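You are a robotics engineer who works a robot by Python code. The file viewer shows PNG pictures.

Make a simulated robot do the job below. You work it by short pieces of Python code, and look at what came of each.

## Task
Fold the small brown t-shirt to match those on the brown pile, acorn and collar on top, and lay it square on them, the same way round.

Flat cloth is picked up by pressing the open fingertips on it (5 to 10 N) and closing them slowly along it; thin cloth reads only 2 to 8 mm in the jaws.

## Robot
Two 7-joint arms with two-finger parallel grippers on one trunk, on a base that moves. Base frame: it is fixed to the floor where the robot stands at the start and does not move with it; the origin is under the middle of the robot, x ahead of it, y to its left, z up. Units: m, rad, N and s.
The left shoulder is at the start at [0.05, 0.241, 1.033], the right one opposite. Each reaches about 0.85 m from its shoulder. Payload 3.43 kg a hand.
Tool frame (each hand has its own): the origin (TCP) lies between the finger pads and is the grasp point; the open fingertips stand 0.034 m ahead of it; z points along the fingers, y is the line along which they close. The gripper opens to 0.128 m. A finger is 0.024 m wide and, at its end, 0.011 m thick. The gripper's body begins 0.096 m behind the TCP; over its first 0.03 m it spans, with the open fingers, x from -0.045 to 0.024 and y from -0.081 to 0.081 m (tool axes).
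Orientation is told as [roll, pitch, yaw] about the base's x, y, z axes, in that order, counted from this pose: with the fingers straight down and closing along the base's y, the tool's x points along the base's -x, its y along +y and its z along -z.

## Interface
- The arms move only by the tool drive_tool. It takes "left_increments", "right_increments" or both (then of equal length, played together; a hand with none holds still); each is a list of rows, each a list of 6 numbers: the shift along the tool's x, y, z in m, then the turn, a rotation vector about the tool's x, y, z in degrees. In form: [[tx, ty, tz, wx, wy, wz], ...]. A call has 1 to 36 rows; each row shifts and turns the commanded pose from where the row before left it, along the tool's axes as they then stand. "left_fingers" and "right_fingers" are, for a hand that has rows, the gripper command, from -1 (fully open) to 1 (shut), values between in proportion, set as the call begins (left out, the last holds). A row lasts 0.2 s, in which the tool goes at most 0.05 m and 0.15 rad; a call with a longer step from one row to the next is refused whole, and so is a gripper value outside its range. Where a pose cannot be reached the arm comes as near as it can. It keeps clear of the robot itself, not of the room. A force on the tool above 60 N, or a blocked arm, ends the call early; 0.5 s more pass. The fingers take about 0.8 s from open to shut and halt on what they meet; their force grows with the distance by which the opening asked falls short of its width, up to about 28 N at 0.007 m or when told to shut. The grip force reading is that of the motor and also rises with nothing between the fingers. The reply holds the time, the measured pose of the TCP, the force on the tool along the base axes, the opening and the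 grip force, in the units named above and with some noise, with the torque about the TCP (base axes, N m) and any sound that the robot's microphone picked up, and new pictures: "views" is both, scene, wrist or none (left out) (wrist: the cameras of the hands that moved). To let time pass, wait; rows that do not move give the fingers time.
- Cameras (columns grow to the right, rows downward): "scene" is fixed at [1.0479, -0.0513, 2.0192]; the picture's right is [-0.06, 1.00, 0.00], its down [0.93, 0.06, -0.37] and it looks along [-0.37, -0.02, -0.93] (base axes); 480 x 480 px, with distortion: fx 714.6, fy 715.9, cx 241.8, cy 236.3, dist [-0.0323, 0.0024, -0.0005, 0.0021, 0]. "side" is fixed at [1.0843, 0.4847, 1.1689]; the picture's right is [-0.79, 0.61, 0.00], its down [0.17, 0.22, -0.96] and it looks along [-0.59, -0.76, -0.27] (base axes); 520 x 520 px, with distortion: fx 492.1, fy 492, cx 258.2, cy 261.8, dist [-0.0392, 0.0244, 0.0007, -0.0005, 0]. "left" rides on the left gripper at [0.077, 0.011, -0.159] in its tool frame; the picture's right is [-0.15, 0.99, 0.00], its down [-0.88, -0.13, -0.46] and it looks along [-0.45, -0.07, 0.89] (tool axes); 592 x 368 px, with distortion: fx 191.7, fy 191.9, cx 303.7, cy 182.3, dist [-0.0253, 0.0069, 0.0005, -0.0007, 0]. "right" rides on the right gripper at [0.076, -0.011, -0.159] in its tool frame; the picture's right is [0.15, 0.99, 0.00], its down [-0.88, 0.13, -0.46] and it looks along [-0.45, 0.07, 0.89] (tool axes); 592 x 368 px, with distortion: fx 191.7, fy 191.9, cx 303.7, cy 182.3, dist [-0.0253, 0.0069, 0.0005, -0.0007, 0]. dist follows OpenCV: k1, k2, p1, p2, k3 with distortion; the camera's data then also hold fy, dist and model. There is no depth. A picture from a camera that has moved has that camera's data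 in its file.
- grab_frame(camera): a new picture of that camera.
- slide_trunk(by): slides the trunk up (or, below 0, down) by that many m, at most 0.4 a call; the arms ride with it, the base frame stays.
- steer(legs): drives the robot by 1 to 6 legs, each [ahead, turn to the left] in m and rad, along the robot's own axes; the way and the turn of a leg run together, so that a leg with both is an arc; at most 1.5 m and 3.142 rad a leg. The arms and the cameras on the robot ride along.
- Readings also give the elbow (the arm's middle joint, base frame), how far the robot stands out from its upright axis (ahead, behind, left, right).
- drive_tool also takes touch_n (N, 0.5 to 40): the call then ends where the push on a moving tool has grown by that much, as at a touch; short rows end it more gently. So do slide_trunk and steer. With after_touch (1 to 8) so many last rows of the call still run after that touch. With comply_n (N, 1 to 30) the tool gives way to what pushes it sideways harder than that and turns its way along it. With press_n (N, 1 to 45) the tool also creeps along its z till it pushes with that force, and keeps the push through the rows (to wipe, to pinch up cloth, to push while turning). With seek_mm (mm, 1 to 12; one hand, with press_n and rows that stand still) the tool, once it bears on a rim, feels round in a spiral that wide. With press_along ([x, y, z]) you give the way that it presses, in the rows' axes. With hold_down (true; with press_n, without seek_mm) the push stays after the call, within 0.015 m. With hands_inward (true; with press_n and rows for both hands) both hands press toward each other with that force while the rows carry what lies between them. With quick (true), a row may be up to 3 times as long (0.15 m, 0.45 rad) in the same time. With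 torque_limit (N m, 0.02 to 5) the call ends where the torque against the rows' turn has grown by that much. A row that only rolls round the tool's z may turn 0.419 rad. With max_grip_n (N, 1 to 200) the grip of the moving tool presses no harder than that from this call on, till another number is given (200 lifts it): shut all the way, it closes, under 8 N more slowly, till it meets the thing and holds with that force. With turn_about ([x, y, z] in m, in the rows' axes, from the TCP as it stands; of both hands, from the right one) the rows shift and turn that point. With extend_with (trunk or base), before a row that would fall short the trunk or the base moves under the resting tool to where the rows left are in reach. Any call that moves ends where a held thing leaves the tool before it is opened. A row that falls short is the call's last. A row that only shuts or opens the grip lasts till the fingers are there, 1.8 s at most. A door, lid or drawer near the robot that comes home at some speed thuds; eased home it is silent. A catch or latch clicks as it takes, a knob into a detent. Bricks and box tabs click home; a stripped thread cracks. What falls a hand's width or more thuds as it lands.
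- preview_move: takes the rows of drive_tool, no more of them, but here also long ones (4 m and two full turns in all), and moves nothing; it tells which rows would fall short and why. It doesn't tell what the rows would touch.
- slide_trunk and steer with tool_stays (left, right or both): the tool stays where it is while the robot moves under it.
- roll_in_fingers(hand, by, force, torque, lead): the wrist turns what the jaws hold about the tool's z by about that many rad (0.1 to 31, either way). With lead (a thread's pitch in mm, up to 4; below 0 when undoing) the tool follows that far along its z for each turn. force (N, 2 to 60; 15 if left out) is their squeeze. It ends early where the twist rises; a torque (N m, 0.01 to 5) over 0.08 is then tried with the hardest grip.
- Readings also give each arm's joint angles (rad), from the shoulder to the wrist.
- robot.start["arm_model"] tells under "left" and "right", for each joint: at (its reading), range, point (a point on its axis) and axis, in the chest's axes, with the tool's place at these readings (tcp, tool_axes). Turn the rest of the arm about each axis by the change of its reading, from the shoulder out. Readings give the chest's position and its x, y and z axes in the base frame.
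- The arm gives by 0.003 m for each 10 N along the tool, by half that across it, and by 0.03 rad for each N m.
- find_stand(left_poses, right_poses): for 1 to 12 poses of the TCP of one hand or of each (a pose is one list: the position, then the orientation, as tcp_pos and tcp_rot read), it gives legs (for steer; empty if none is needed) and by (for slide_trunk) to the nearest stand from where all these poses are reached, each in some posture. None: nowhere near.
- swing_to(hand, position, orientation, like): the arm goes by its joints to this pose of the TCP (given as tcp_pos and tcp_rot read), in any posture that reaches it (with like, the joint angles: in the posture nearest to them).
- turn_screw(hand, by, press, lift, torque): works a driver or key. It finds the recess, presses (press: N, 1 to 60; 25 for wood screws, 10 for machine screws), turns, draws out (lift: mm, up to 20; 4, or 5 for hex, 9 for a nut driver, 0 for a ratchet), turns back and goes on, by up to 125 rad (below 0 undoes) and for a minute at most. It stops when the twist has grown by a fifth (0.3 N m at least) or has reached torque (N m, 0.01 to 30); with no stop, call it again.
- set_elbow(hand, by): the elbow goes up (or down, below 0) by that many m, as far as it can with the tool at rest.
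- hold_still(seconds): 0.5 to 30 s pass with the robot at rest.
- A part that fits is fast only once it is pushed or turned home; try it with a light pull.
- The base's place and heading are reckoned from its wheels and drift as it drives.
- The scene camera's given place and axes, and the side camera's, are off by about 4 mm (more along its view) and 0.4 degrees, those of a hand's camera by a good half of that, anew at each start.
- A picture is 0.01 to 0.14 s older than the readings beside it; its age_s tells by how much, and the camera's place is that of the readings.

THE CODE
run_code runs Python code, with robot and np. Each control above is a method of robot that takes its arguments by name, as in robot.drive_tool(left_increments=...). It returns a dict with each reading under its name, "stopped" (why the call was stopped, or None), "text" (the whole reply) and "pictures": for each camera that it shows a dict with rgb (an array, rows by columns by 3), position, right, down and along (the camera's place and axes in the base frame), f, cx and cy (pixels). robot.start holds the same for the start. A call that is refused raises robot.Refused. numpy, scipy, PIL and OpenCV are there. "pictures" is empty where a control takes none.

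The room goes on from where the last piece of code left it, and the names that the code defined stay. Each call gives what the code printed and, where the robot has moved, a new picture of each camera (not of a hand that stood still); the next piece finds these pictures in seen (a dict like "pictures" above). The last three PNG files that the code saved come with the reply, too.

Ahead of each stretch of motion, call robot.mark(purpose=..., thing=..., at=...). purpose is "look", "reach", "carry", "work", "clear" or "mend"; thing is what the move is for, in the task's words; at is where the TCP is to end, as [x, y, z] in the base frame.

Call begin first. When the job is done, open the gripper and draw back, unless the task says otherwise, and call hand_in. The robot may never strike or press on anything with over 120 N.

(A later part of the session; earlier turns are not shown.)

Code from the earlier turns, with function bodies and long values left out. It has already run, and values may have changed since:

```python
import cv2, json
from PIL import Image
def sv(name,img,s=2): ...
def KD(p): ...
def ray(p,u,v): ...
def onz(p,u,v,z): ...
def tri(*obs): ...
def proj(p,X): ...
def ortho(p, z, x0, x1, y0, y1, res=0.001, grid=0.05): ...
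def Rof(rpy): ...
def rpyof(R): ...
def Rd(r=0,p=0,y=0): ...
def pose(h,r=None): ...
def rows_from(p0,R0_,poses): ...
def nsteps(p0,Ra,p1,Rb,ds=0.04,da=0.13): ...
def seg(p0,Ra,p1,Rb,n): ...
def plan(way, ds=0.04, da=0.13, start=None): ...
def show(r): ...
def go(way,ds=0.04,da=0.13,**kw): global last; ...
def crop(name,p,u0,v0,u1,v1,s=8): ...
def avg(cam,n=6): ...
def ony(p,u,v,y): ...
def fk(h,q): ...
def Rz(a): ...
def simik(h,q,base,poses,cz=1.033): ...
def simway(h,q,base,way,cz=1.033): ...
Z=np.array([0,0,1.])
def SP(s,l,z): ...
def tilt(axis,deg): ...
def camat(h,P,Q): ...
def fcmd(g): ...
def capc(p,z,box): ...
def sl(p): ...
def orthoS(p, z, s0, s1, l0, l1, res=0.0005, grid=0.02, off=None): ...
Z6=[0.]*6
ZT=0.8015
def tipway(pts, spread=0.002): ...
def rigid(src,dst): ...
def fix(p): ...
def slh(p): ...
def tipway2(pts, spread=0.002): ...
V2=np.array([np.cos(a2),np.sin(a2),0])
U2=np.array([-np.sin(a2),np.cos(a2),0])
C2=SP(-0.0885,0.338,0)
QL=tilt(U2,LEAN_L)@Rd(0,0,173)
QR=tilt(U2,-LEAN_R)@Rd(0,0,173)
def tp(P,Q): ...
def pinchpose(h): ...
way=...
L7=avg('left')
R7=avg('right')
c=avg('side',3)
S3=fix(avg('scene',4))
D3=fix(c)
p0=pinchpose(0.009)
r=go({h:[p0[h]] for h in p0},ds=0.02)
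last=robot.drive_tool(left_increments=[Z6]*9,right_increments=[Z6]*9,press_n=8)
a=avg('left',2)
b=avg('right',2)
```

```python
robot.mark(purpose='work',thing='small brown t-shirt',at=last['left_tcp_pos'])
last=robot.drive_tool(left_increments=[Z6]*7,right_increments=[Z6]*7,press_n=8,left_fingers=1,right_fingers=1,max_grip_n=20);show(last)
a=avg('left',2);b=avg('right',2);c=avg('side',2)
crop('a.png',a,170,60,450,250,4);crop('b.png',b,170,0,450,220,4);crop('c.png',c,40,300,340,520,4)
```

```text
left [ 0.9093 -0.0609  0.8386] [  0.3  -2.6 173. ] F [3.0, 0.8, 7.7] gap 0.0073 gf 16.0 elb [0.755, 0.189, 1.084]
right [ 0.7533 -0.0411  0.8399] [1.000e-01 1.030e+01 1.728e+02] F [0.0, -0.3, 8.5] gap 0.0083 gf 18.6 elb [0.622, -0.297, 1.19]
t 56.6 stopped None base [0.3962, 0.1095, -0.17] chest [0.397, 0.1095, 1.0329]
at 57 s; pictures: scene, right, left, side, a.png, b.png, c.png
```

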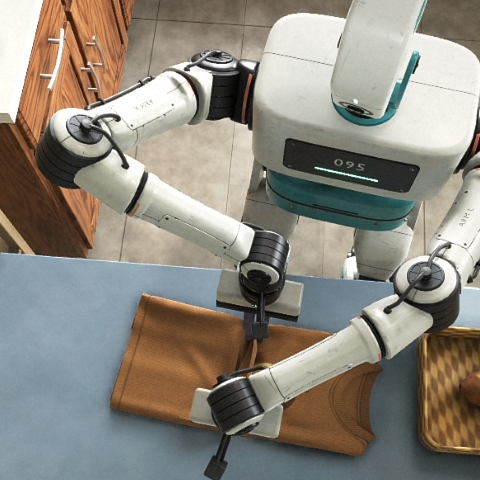

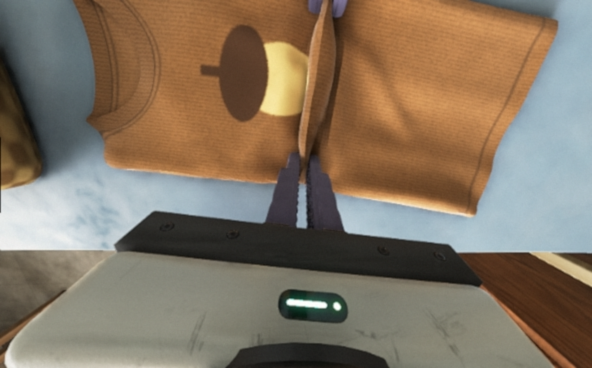

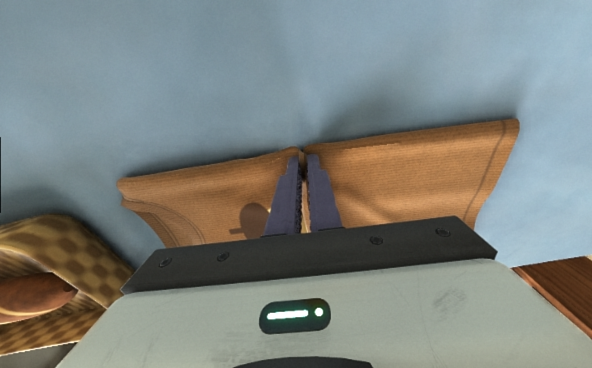

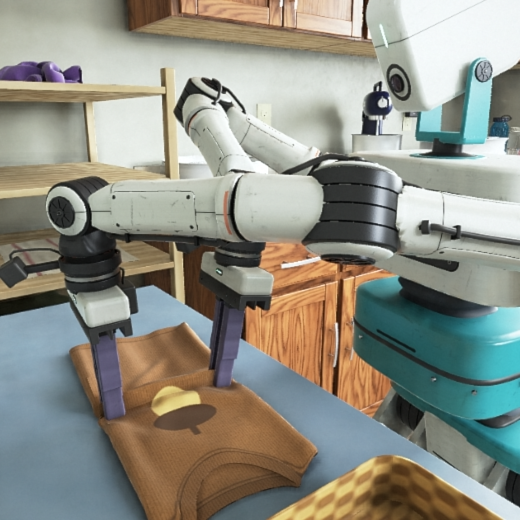

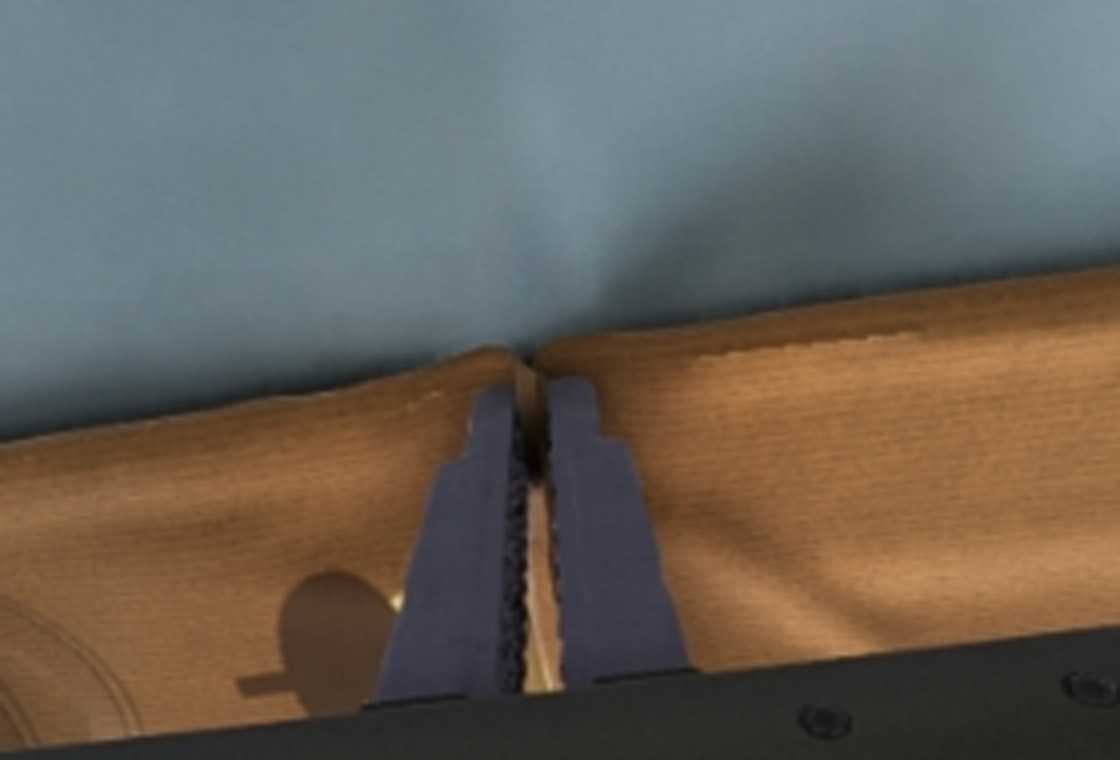

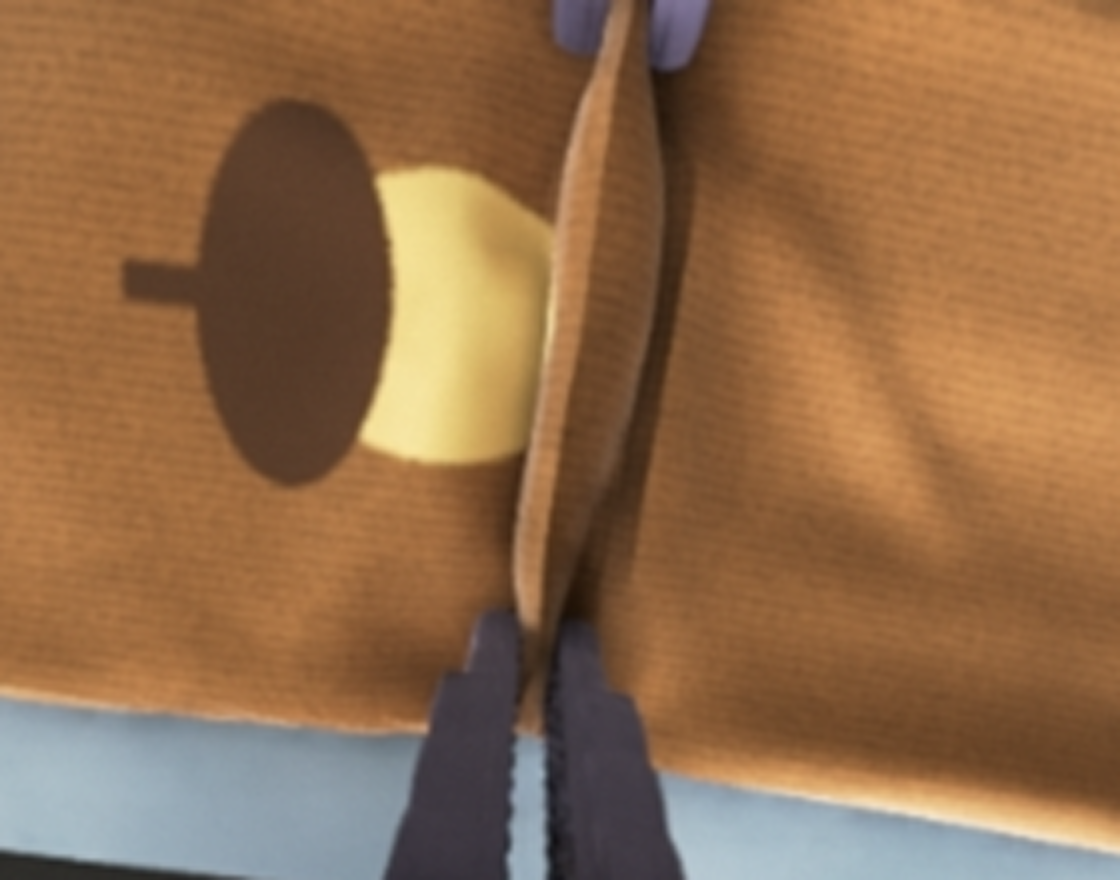

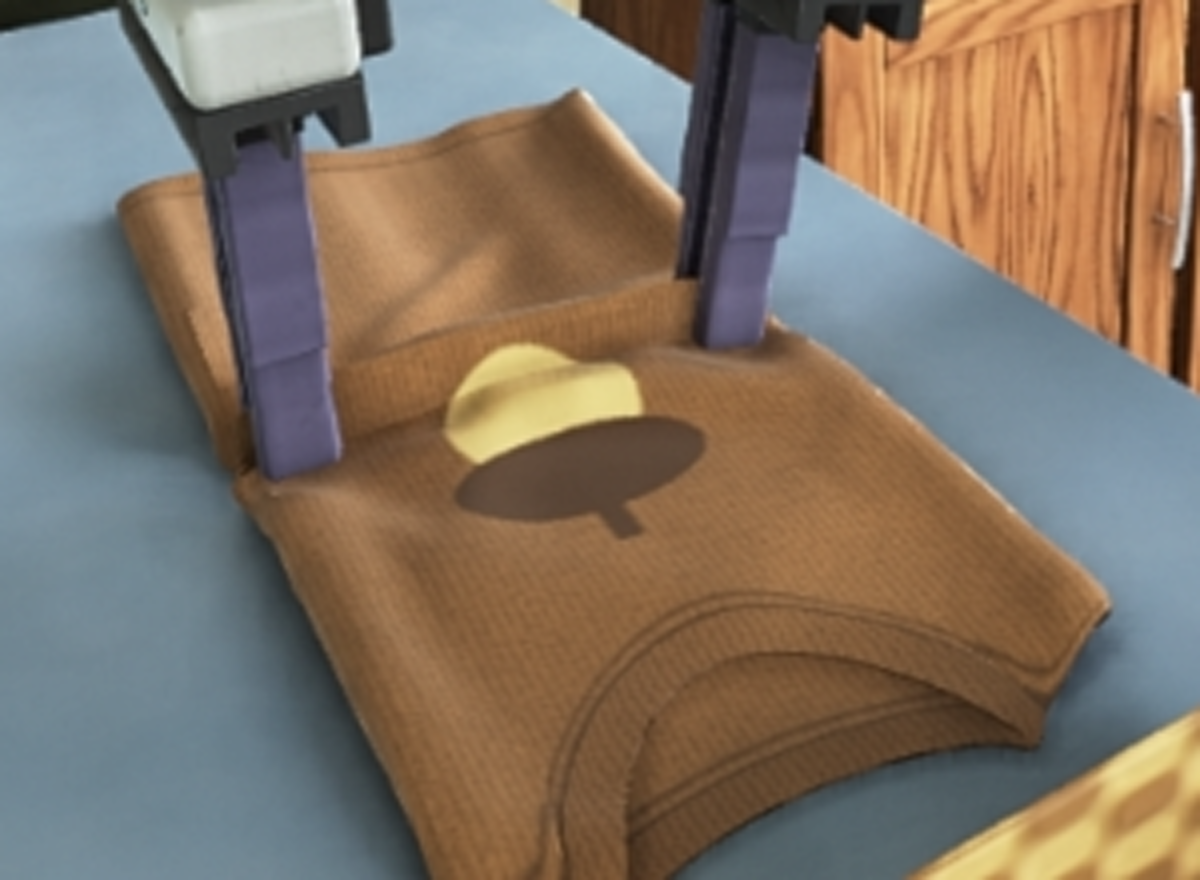

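```python
QLn=tilt(U2,-9)@Rd(0,0,173);QRn=tilt(U2,2)@Rd(0,0,173)
Qm=tilt(U2,-3)@Rd(0,0,173)
def CP(v,u,h):return C2+v*V2+u*U2+(ZT+h)*Z
up={'left':[tp(CP(0.078,0,0.012),QL)],'right':[tp(CP(-0.073,0,0.014),QR)]}
swap={'left':[tp(CP(0.076,0,0.055),QL),tp(CP(0.062,0.085,0.065),QL),tp(CP(0,0.125,0.065),Qm),tp(CP(-0.06,0.085,0.065),QLn),tp(CP(-0.073,0,0.06),QLn)],
      'right':[tp(CP(-0.075,0,0.055),QR),tp(CP(-0.06,-0.085,0.065),QR),tp(CP(0,-0.125,0.065),Qm),tp(CP(0.062,-0.085,0.065),QRn),tp(CP(0.078,0,0.06),QRn)]}
allw={h:up[h]+swap[h] for h in up}
t=robot.preview_move(**plan(allw,0.03))['text'];print(t)
base=(0.3978,0.1092,-0.1675)
def pair(C,psi,tau,spread=0.0):
    # C: midpoint of the fingertips; psi: heading that the acorn side faces; tau: tilt of the fingers toward that side
    Rr=Rz(np.radians(psi-83));u=Rr@U2;v=Rr@V2;T=tilt(v,tau)
    return {'left':tp(np.array(C)-(0.0755+spread)*v,T@Rr@QLn),'right':tp(np.array(C)+(0.0755+spread)*v,T@Rr@QRn)}
print(pair([1,0,1],0,30)['left'][1][:,2],pair([1,0,1],0,30)['left'][0])
later=[pair(CP(0.0025,0,0.004),83,0),pair(CP(-0.01,0,0.24),83,0),pair([0.83,0.02,1.14],35,15),pair([0.83,0.04,1.14],-10,25)]
Qs={}
for h in allw: Qs[h]=simway(h,last[h+'_joint angles'],base,allw[h]+[w[h] for w in later])
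```

```text
every row is in reach
[ 0.49384417 -0.15643447 -0.85536319] [0.9832093  0.08081877 1.02908235]
l [ 0.91 -0.06  0.85] err 0.000 q [ 1.78 -0.29 -1.87  0.62 -1.12  1.56  0.91] elb [0.75 0.19 1.09] min y 0.19
l [ 0.91 -0.06  0.89] err 0.000 q [ 1.85 -0.3  -1.84  0.57 -1.09  1.64  0.89] elb [0.75 0.18 1.11] min y 0.18
l [0.9  0.03 0.9 ] err 0.000 q [ 1.94  0.06 -1.84  1.1  -1.09  1.56  1.02] elb [0.78 0.29 1.14] min y 0.22
l [0.84 0.07 0.9 ] err 0.000 q [ 2.06  0.3  -1.85  1.64 -1.16  1.41  1.29] elb [0.76 0.37 1.17] min y 0.33
l [0.78 0.04 0.9 ] err 0.000 q [ 2.15  0.2  -1.82  1.85 -1.21  1.32  1.59] elb [0.75 0.34 1.2 ] min y 0.34
l [ 0.75 -0.04  0.9 ] err 0.000 q [ 2.12 -0.06 -1.79  1.62 -1.18  1.33  1.64] elb [0.74 0.26 1.19] min y 0.26
l [ 0.75 -0.04  0.84] err 0.000 q [ 2.05 -0.09 -1.88  1.66 -1.26  1.23  1.69] elb [0.75 0.25 1.17] min y 0.25
l [ 0.74 -0.04  1.08] err 0.000 q [ 2.35 -0.08 -1.57  1.29 -0.96  1.7   1.45] elb [0.69 0.26 1.25] min y 0.25
l [0.78 0.08 1.17] err 0.000 q [ 2.41  0.2  -1.4   1.36 -1.1   1.98  0.47] elb [0.69 0.35 1.26] min y 0.27
l [0.83 0.12 1.17] err 0.000 q [ 2.25  0.48 -1.26  1.57 -1.27  1.84 -0.38] elb [0.72 0.43 1.22] min y 0.36
r [ 0.75 -0.04  0.85] err 0.000 q [ 2.2   0.47 -2.05  2.16 -1.35  1.14  1.5 ] elb [ 0.62 -0.3   1.19] min y -0.30
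r [ 0.75 -0.04  0.89] err 0.000 q [ 2.27  0.5  -1.98  2.13 -1.23  1.22  1.43] elb [ 0.6  -0.3   1.21] min y -0.30
r [ 0.75 -0.13  0.9 ] err 0.000 q [ 2.32  0.78 -2.05  2.16 -1.26  1.3   1.2 ] elb [ 0.55 -0.37  1.18] min y -0.37
r [ 0.81 -0.18  0.9 ] err 0.000 q [ 2.21  0.74 -2.08  1.81 -1.17  1.4   0.88] elb [ 0.57 -0.36  1.17] min y -0.37
r [ 0.88 -0.14  0.9 ] err 0.000 q [ 2.08  0.47 -2.04  1.39 -1.07  1.48  0.74] elb [ 0.64 -0.3   1.16] min y -0.34
r [ 0.91 -0.06  0.9 ] err 0.000 q [ 2.02  0.24 -2.    1.21 -1.03  1.48  0.8 ] elb [ 0.67 -0.24  1.16] min y -0.28
r [ 0.91 -0.06  0.84] err 0.000 q [ 1.94  0.24 -2.04  1.26 -1.08  1.37  0.83] elb [ 0.68 -0.24  1.13] min y -0.24
r [ 0.9  -0.06  1.08] err 0.000 q [ 2.23  0.11 -1.9   0.83 -0.9   1.87  0.66] elb [ 0.65 -0.19  1.22] min y -0.24
r [ 0.87 -0.05  1.17] err 0.000 q [ 2.47  0.25 -1.91  0.99 -0.74  1.72  1.55] elb [ 0.59 -0.23  1.27] min y -0.23
r [ 0.8  -0.03  1.17] err 0.000 q [ 2.83  0.31 -2.06  1.5  -0.77  1.46  2.54] elb [ 0.49 -0.23  1.32] min y -0.24
at 57 s; pictures: scene, side
```

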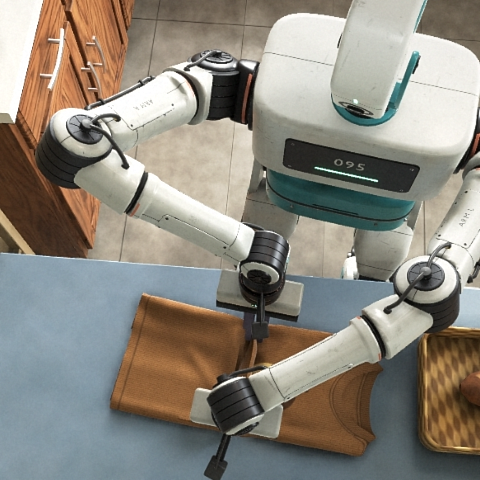

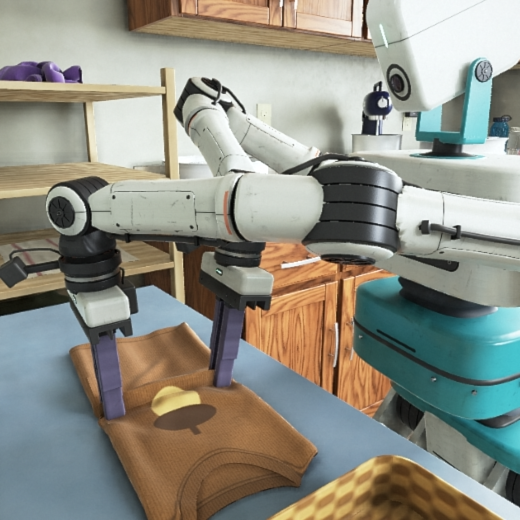

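```python
robot.mark(purpose='mend',thing='small brown t-shirt',at=swap['left'][-1][0].tolist())
last=robot.drive_tool(left_increments=[[0,0,-0.003,0,0,0],Z6,Z6],right_increments=[[0,0,-0.003,0,0,0],Z6,Z6],left_fingers=fcmd(0.024),right_fingers=fcmd(0.024));show(last)
r=go(swap,ds=0.03);print([l for l in r['text'].split('\n') if 'reach' in l or 'short' in l])
L8=avg('left',3);R8=avg('right',3);c=avg('side',2)
Image.fromarray(np.vstack([orthoS(p,0.812,-0.24,0.06,0.05,0.65,0.0005,0.05) for p in(L8,R8)])).save('a.png')
crop('b.png',L8,170,0,450,220,4);crop('c.png',c,40,300,340,520,4)
```

```text
left [ 0.9096 -0.0614  0.8388] [  0.3  -2.5 173. ] F [2.6, 0.5, 3.9] gap 0.0244 gf 0.0 elb [0.755, 0.189, 1.084]
right [ 0.7525 -0.0416  0.8406] [1.000e-01 1.040e+01 1.728e+02] F [-0.3, 0.0, 1.5] gap 0.0241 gf 0.0 elb [0.621, -0.297, 1.191]
t 57.3 stopped None base [0.3962, 0.1095, -0.17] chest [0.3975, 0.1094, 1.0328]
left [ 0.7513 -0.0423  0.8938] [ -0.4   9.  173. ] F [0.5, 0.9, -0.4] gap 0.0244 gf 0.0 elb [0.762, 0.256, 1.152]
right [ 0.9086 -0.0608  0.8939] [-1.00e-01 -2.40e+00  1.73e+02] F [0.8, -0.5, -0.5] gap 0.0241 gf 0.1 elb [0.675, -0.237, 1.155]
t 61.0 stopped None base [0.3962, 0.1095, -0.17] chest [0.3978, 0.1093, 1.0341]
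[]
at 61 s; pictures: scene, right, left, side, a.png, b.png, c.png
```

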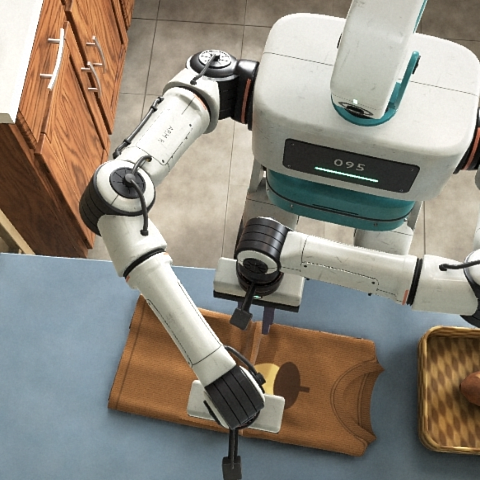

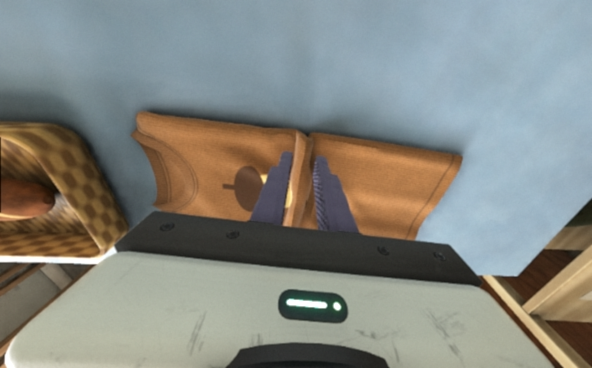

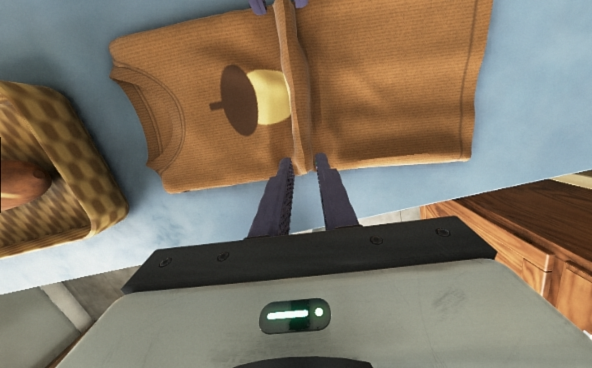

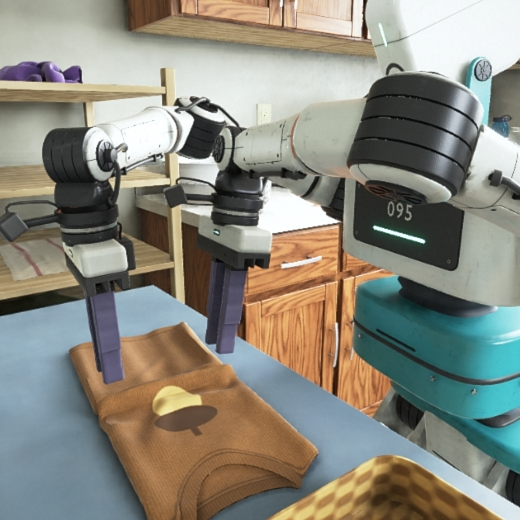

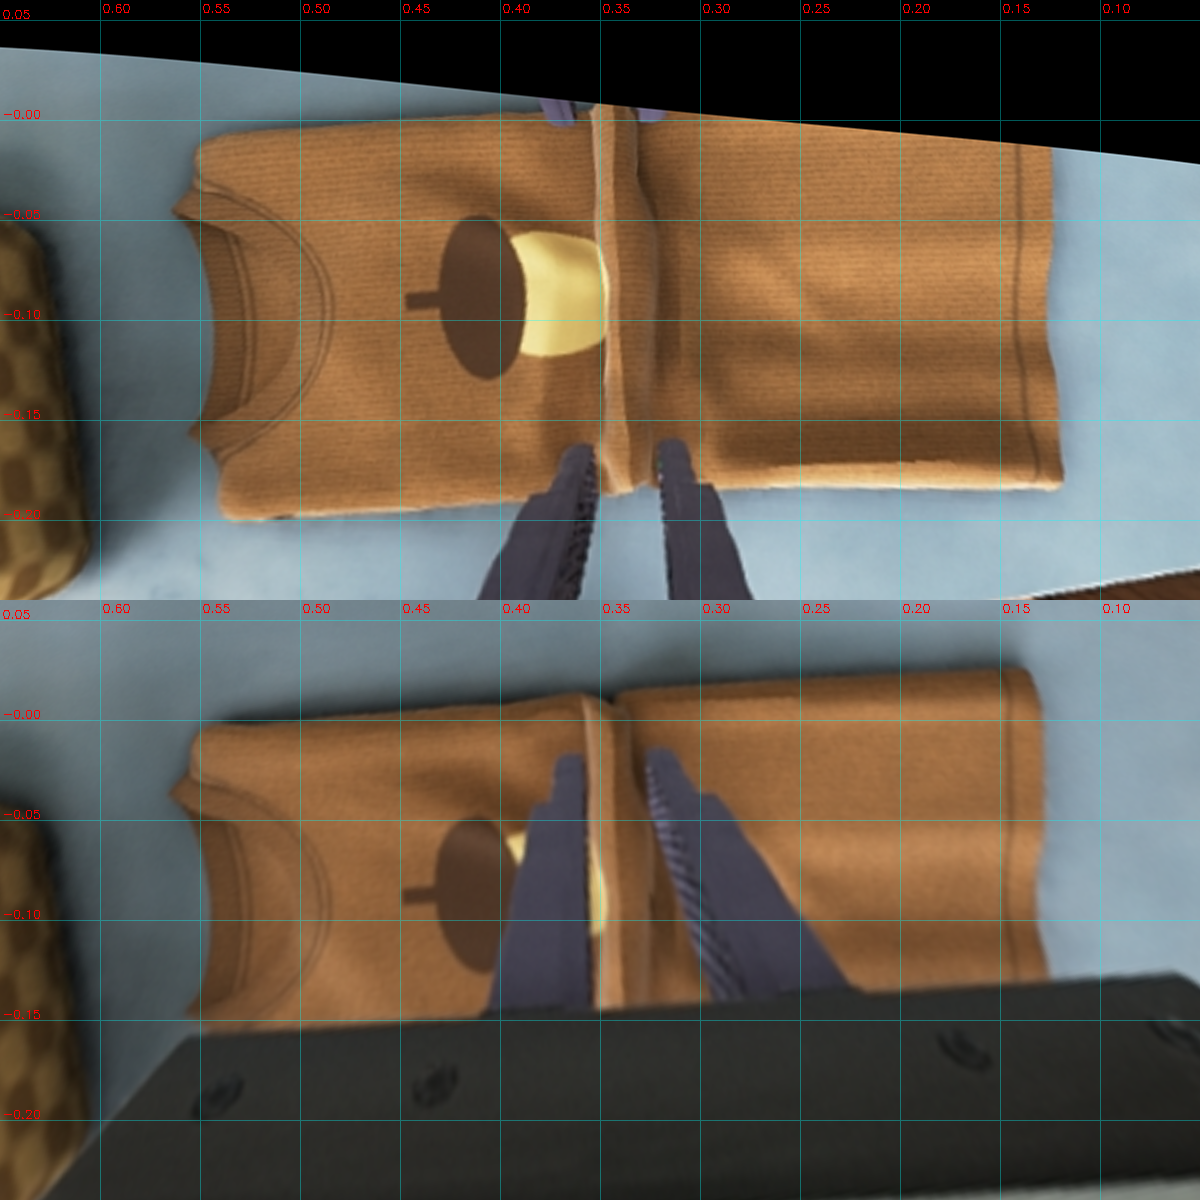

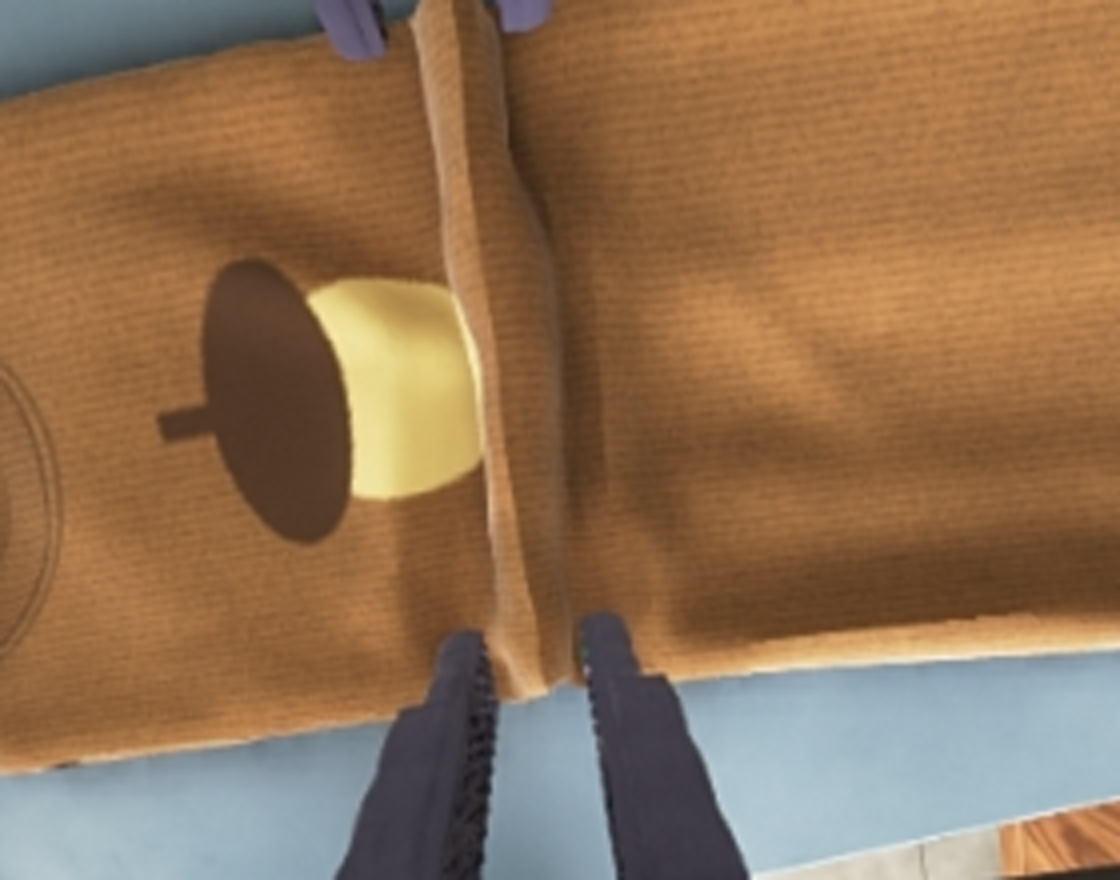

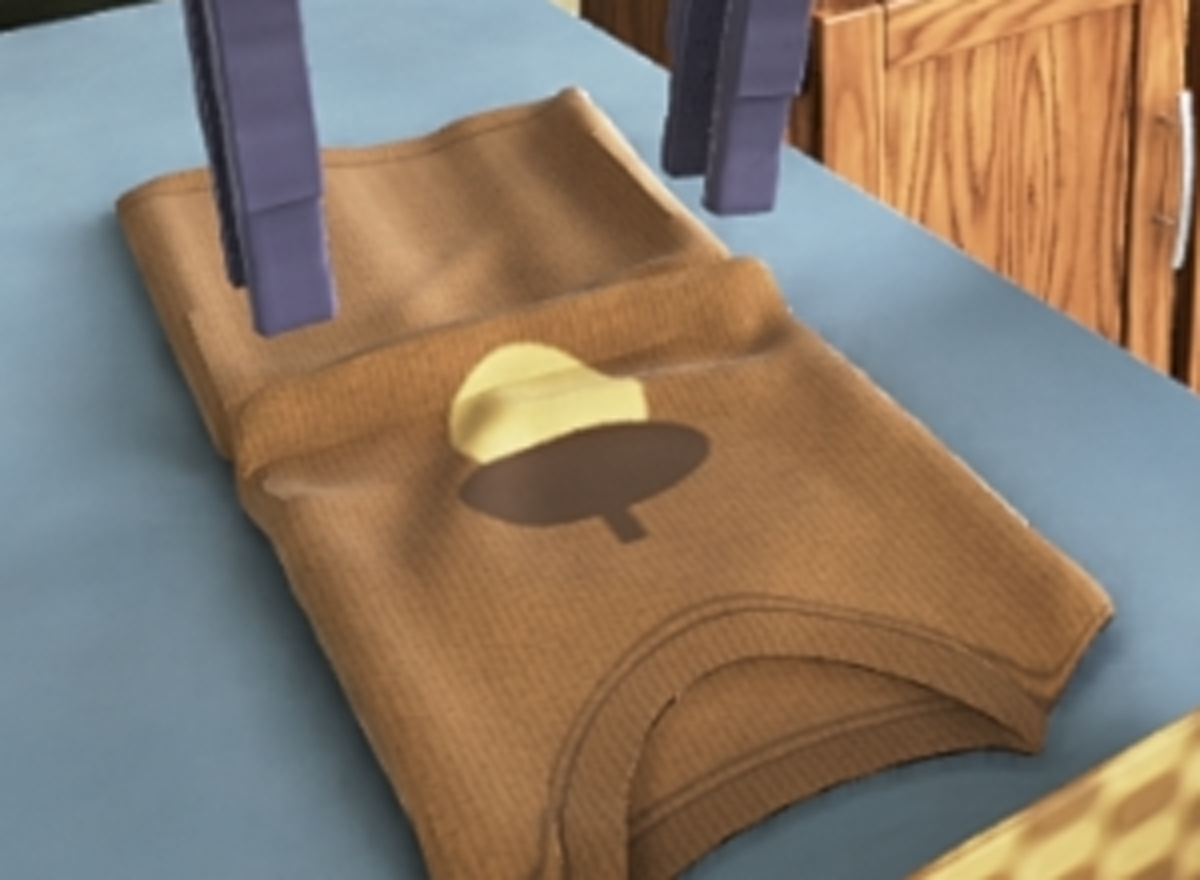

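```python
g={'left':[tp(CP(-0.073,0.001,0.0065),QLn)],'right':[tp(CP(0.078,0,0.0045),QRn)]}
robot.mark(purpose='reach',thing='small brown t-shirt',at=g['left'][0][0].tolist())
r=go(g,ds=0.011,left_fingers=fcmd(0.034),right_fingers=fcmd(0.034))
a=avg('left',2);b=avg('right',2)
last=robot.drive_tool(left_increments=[Z6]*4,right_increments=[Z6]*4,left_fingers=1,right_fingers=1,max_grip_n=20);show(last)
a2_=avg('left',2);b2_=avg('right',2);c=avg('side',2)
Image.fromarray(cv2.resize(np.vstack([np.hstack([p['rgb'][60:230,220:390] for p in pr]) for pr in((a,b),(a2_,b2_))]),None,fx=3,fy=3,interpolation=cv2.INTER_CUBIC)).save('a.png');crop('c.png',c,40,300,340,520,4)
```

```text
left [ 0.7522 -0.0413  0.8425] [  0.    9.1 172.5] F [1.2, 0.3, 1.0] gap 0.0343 gf 0.1 elb [0.771, 0.254, 1.129]
right [ 0.9079 -0.0616  0.8397] [ -0.2  -2.  173.1] F [-0.3, 0.1, 0.8] gap 0.034 gf 0.0 elb [0.682, -0.243, 1.132]
t 62.4 stopped None base [0.3962, 0.1095, -0.17] chest [0.3977, 0.1093, 1.0342]
left [ 0.7528 -0.041   0.8425] [1.000e-01 8.800e+00 1.729e+02] F [1.9, -0.2, 2.3] gap 0.0083 gf 20.1 elb [0.771, 0.255, 1.128]
right [ 0.9073 -0.0612  0.8407] [ -0.2  -1.9 173.2] F [-0.5, -0.1, 2.1] gap 0.0076 gf 19.3 elb [0.681, -0.243, 1.133]
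t 65.5 stopped None base [0.3962, 0.1095, -0.17] chest [0.3976, 0.1093, 1.0341]
at 66 s; pictures: scene, right, left, side, a.png, c.png
```

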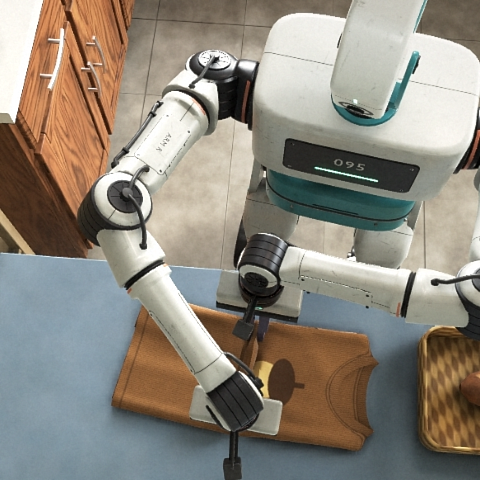

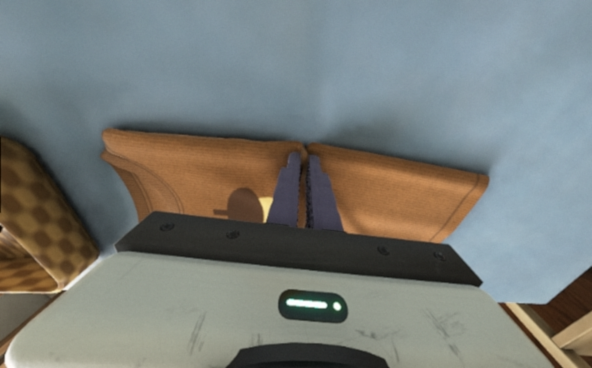

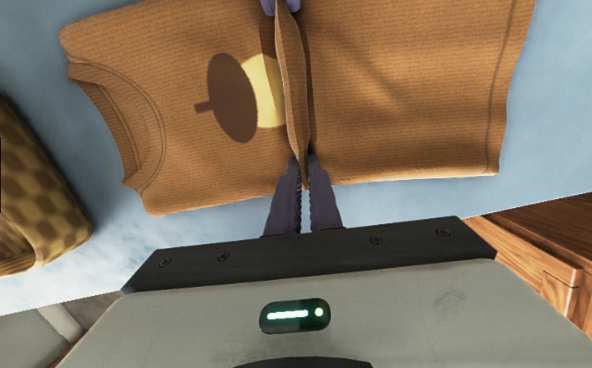

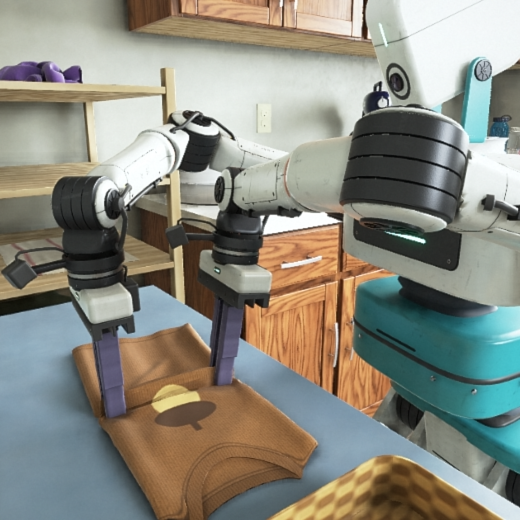

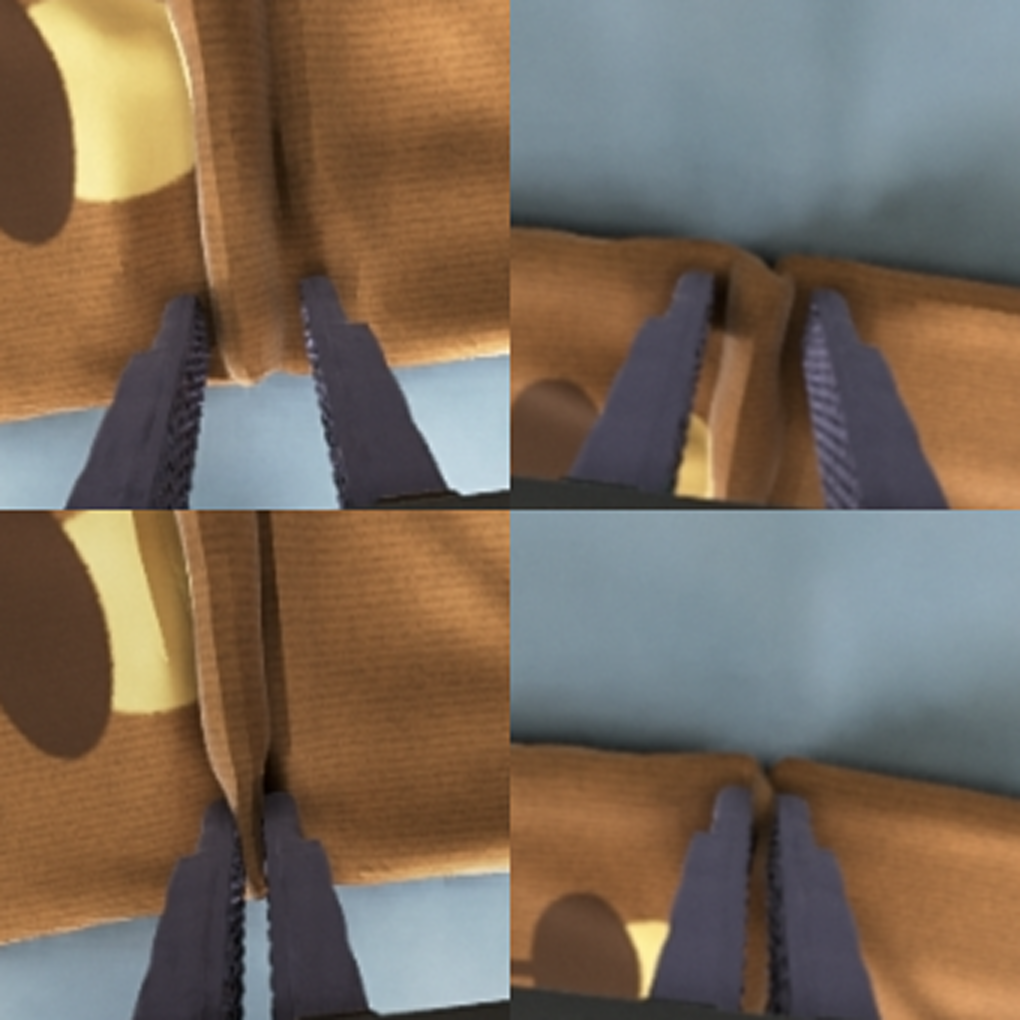

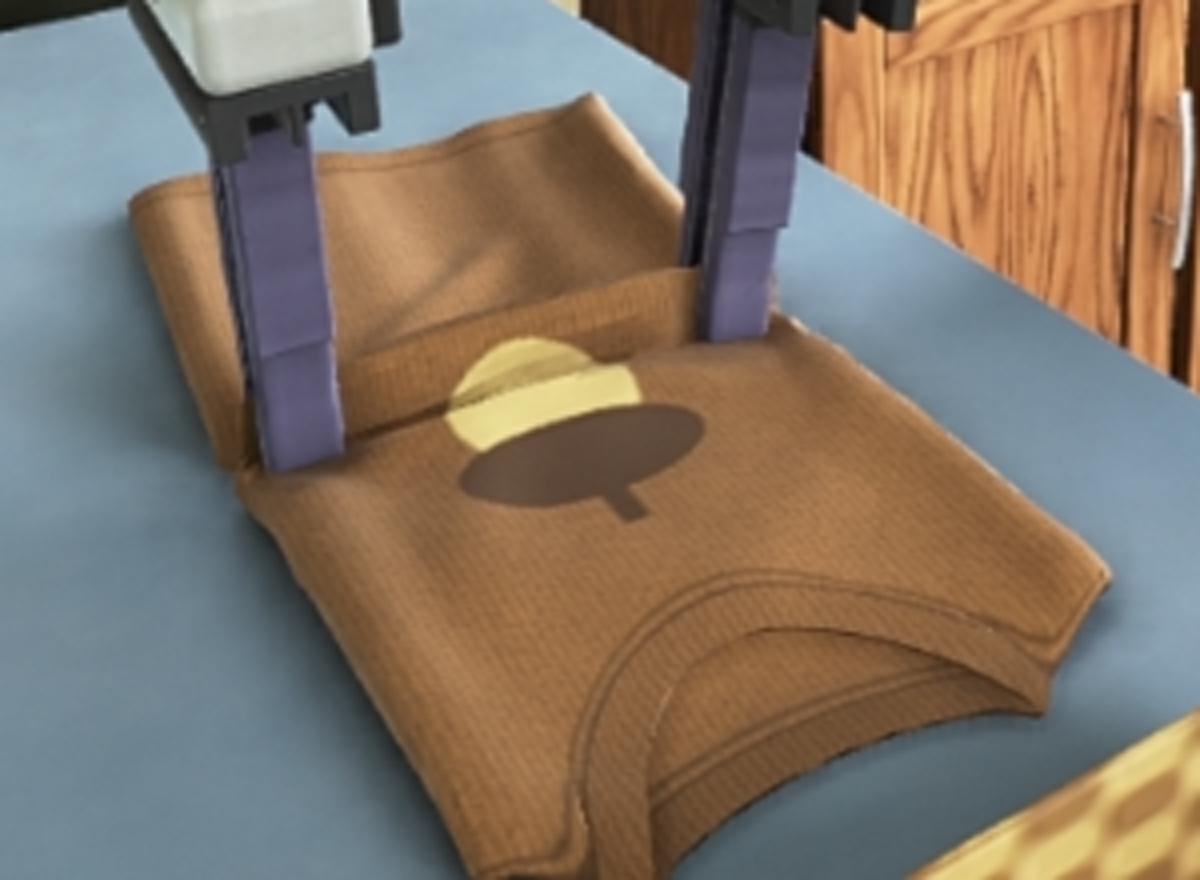

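```python
def pw(lst):return {h:[w[h] for w in lst] for h in('left','right')}
SPR=0.001
way=pw([pair(CP(0.002,0,0.04),83,0,SPR),pair(CP(-0.008,0,0.245),83,0,SPR)])
robot.mark(purpose='work',thing='small brown t-shirt',at=way['left'][-1][0].tolist())
t=robot.preview_move(**plan(way,0.018))['text'];print(t)
if 'short' not in t:
    r=go(way,ds=0.018)
    a=avg('left',2);b=avg('right',2);c=avg('side',2);d=avg('scene',2)
    Image.fromarray(cv2.resize(np.hstack([p['rgb'][0:230,180:430] for p in (a,b)]),None,fx=3,fy=3,interpolation=cv2.INTER_CUBIC)).save('a.png');crop('c.png',c,20,140,340,480,3)
```

```text
every row is in reach
left [ 0.7403 -0.0403  1.0802] [  0.2   8.7 172.9] F [3.0, 0.2, 0.2] gap 0.0079 gf 20.1 elb [0.711, 0.254, 1.232]
right [ 0.899  -0.0596  1.0789] [  0.2  -1.8 173.2] F [-0.2, -0.9, -2.9] gap 0.0073 gf 19.0 elb [0.653, -0.187, 1.2171]
t 68.8 stopped None base [0.3962, 0.1095, -0.17] chest [0.3979, 0.1092, 1.0335]
at 71 s; pictures: scene, right, left, side, a.png, c.png
```

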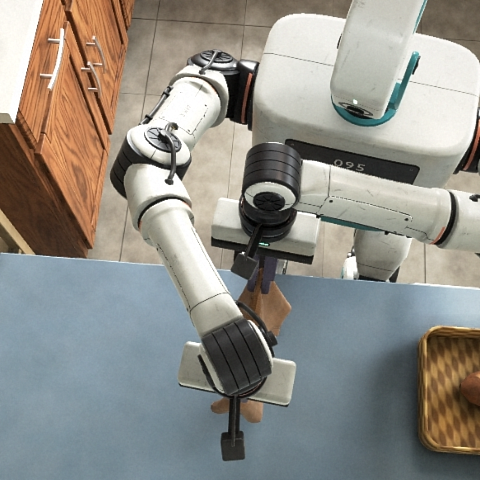

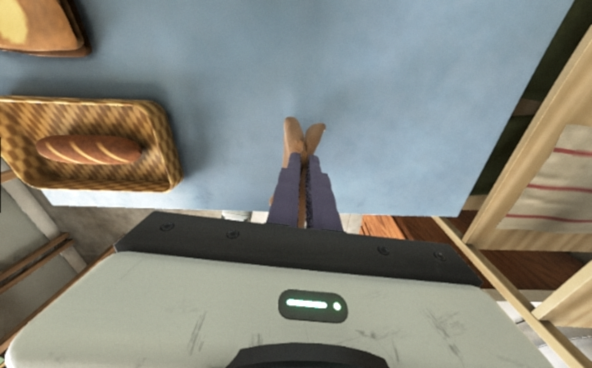

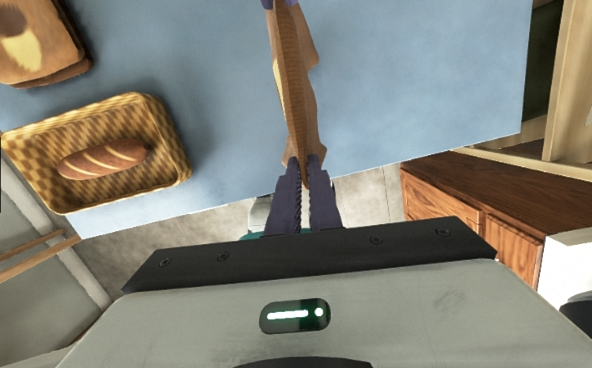

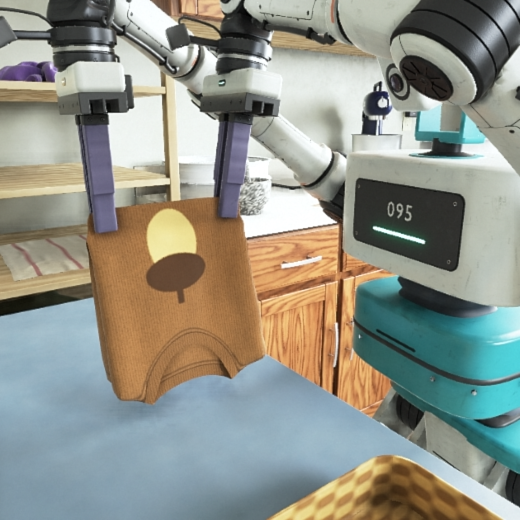

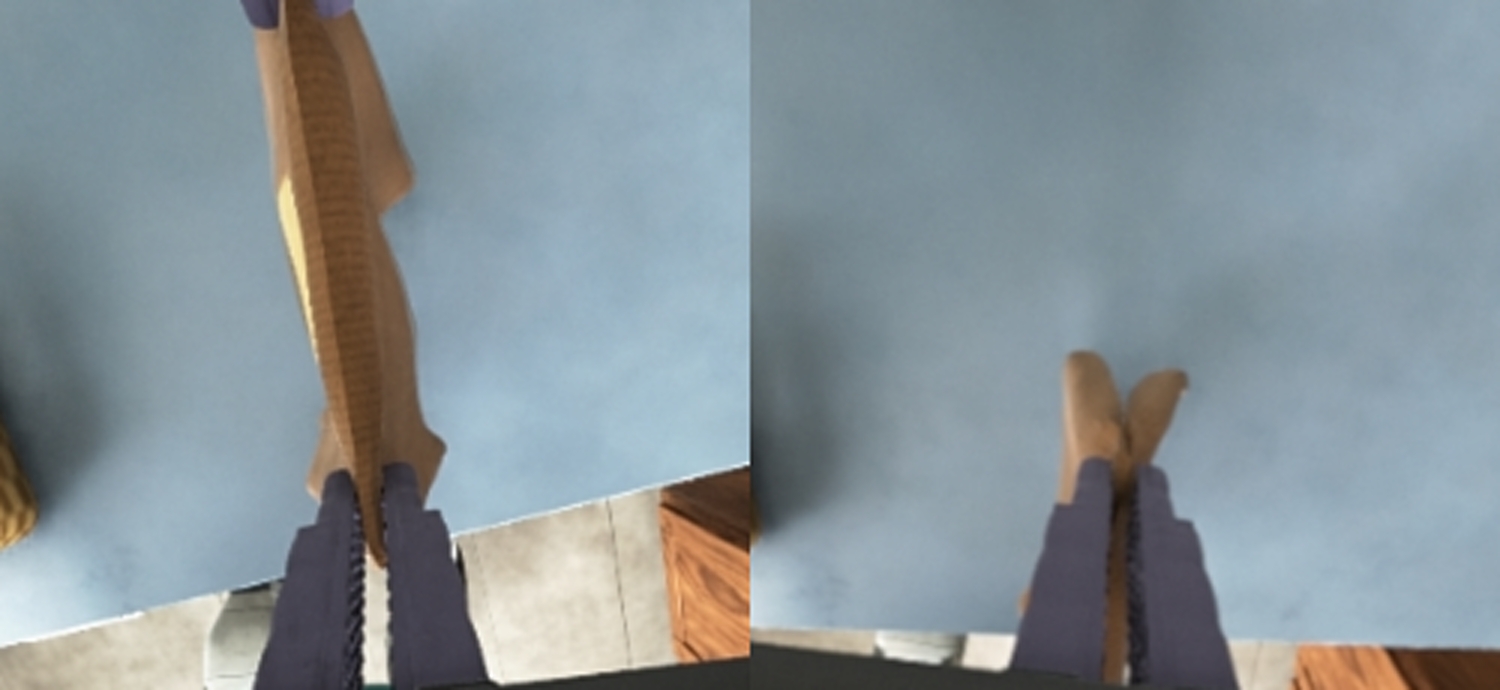

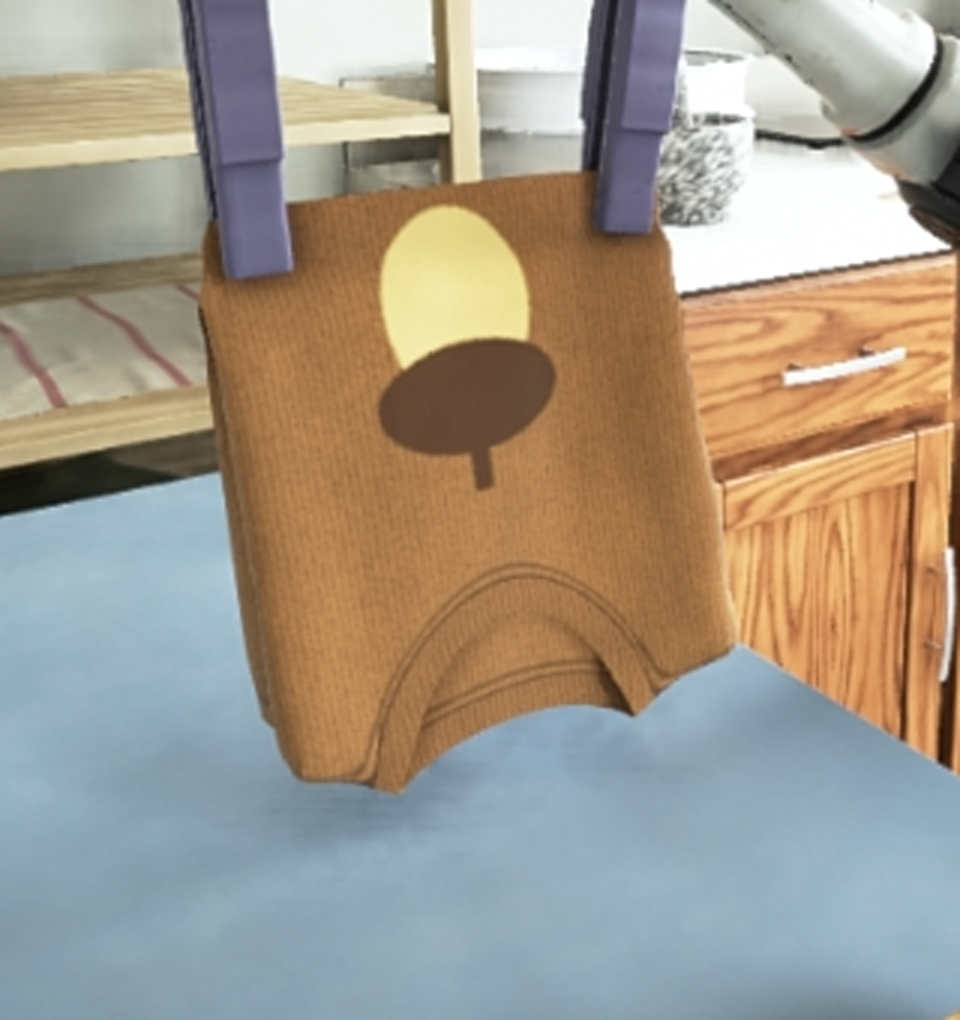

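```python
sc,sd=fix(d),fix(c);Cn=CP(-0.008,0,0.245)
def loc(x):return np.round([(x-Cn)@V2,(x-Cn)@U2,x[2]-Cn[2]],4)
def onplane(p,u,v,P,n):
    o,dd=ray(p,u,v);return o+dd*((P-o)@n)/(dd@n)
for n,uv in[('collar tip far',(400,793)),('collar tip near',(637,714)),('shoulder far',(303,778)),('shoulder near',(733,650)),('acorn bottom',(447,206)),('crease',(440,184)),('stem',(485,488))]:
    print(n,loc(onplane(sd,20+uv[0]/3-.33,140+uv[1]/3-.33,Cn+0.012*U2,U2)))
for n,obs in[('hem far',[(sc,212,408),(b,325,125)]),('shoulder far',[(sc,258,421),(b,290,117),(sd,121,399)]),('shoulder near',[(sc,290,305),(sd,264,356)]),('hem near',[(sc,238,303),(a,328,148)])]:
    x,e=tri(*obs);print(n,loc(x),e)
crop('a.png',sc,190,270,320,440,6)
```

```text
collar tip far [ 0.0382  0.012  -0.2381]
collar tip near [-0.0793  0.012  -0.2318]
shoulder far [ 0.0795  0.012  -0.2181]
shoulder near [-0.1325  0.012  -0.2115]
acorn bottom [0.0027 0.012  0.0196]
crease [0.0052 0.012  0.0287]
stem [-0.0081  0.012  -0.1036]
hem far [ 0.0758 -0.0435 -0.2298] [0.0021, 0.0021]
shoulder far [ 0.0847  0.0334 -0.2058] [0.0034, 0.0039, 0.0009]
shoulder near [-0.11    0.0534 -0.1867] [0.002, 0.002]
hem near [-0.0849 -0.0336 -0.1377] [0.0045, 0.0045]
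at 71 s; pictures: a.png
```

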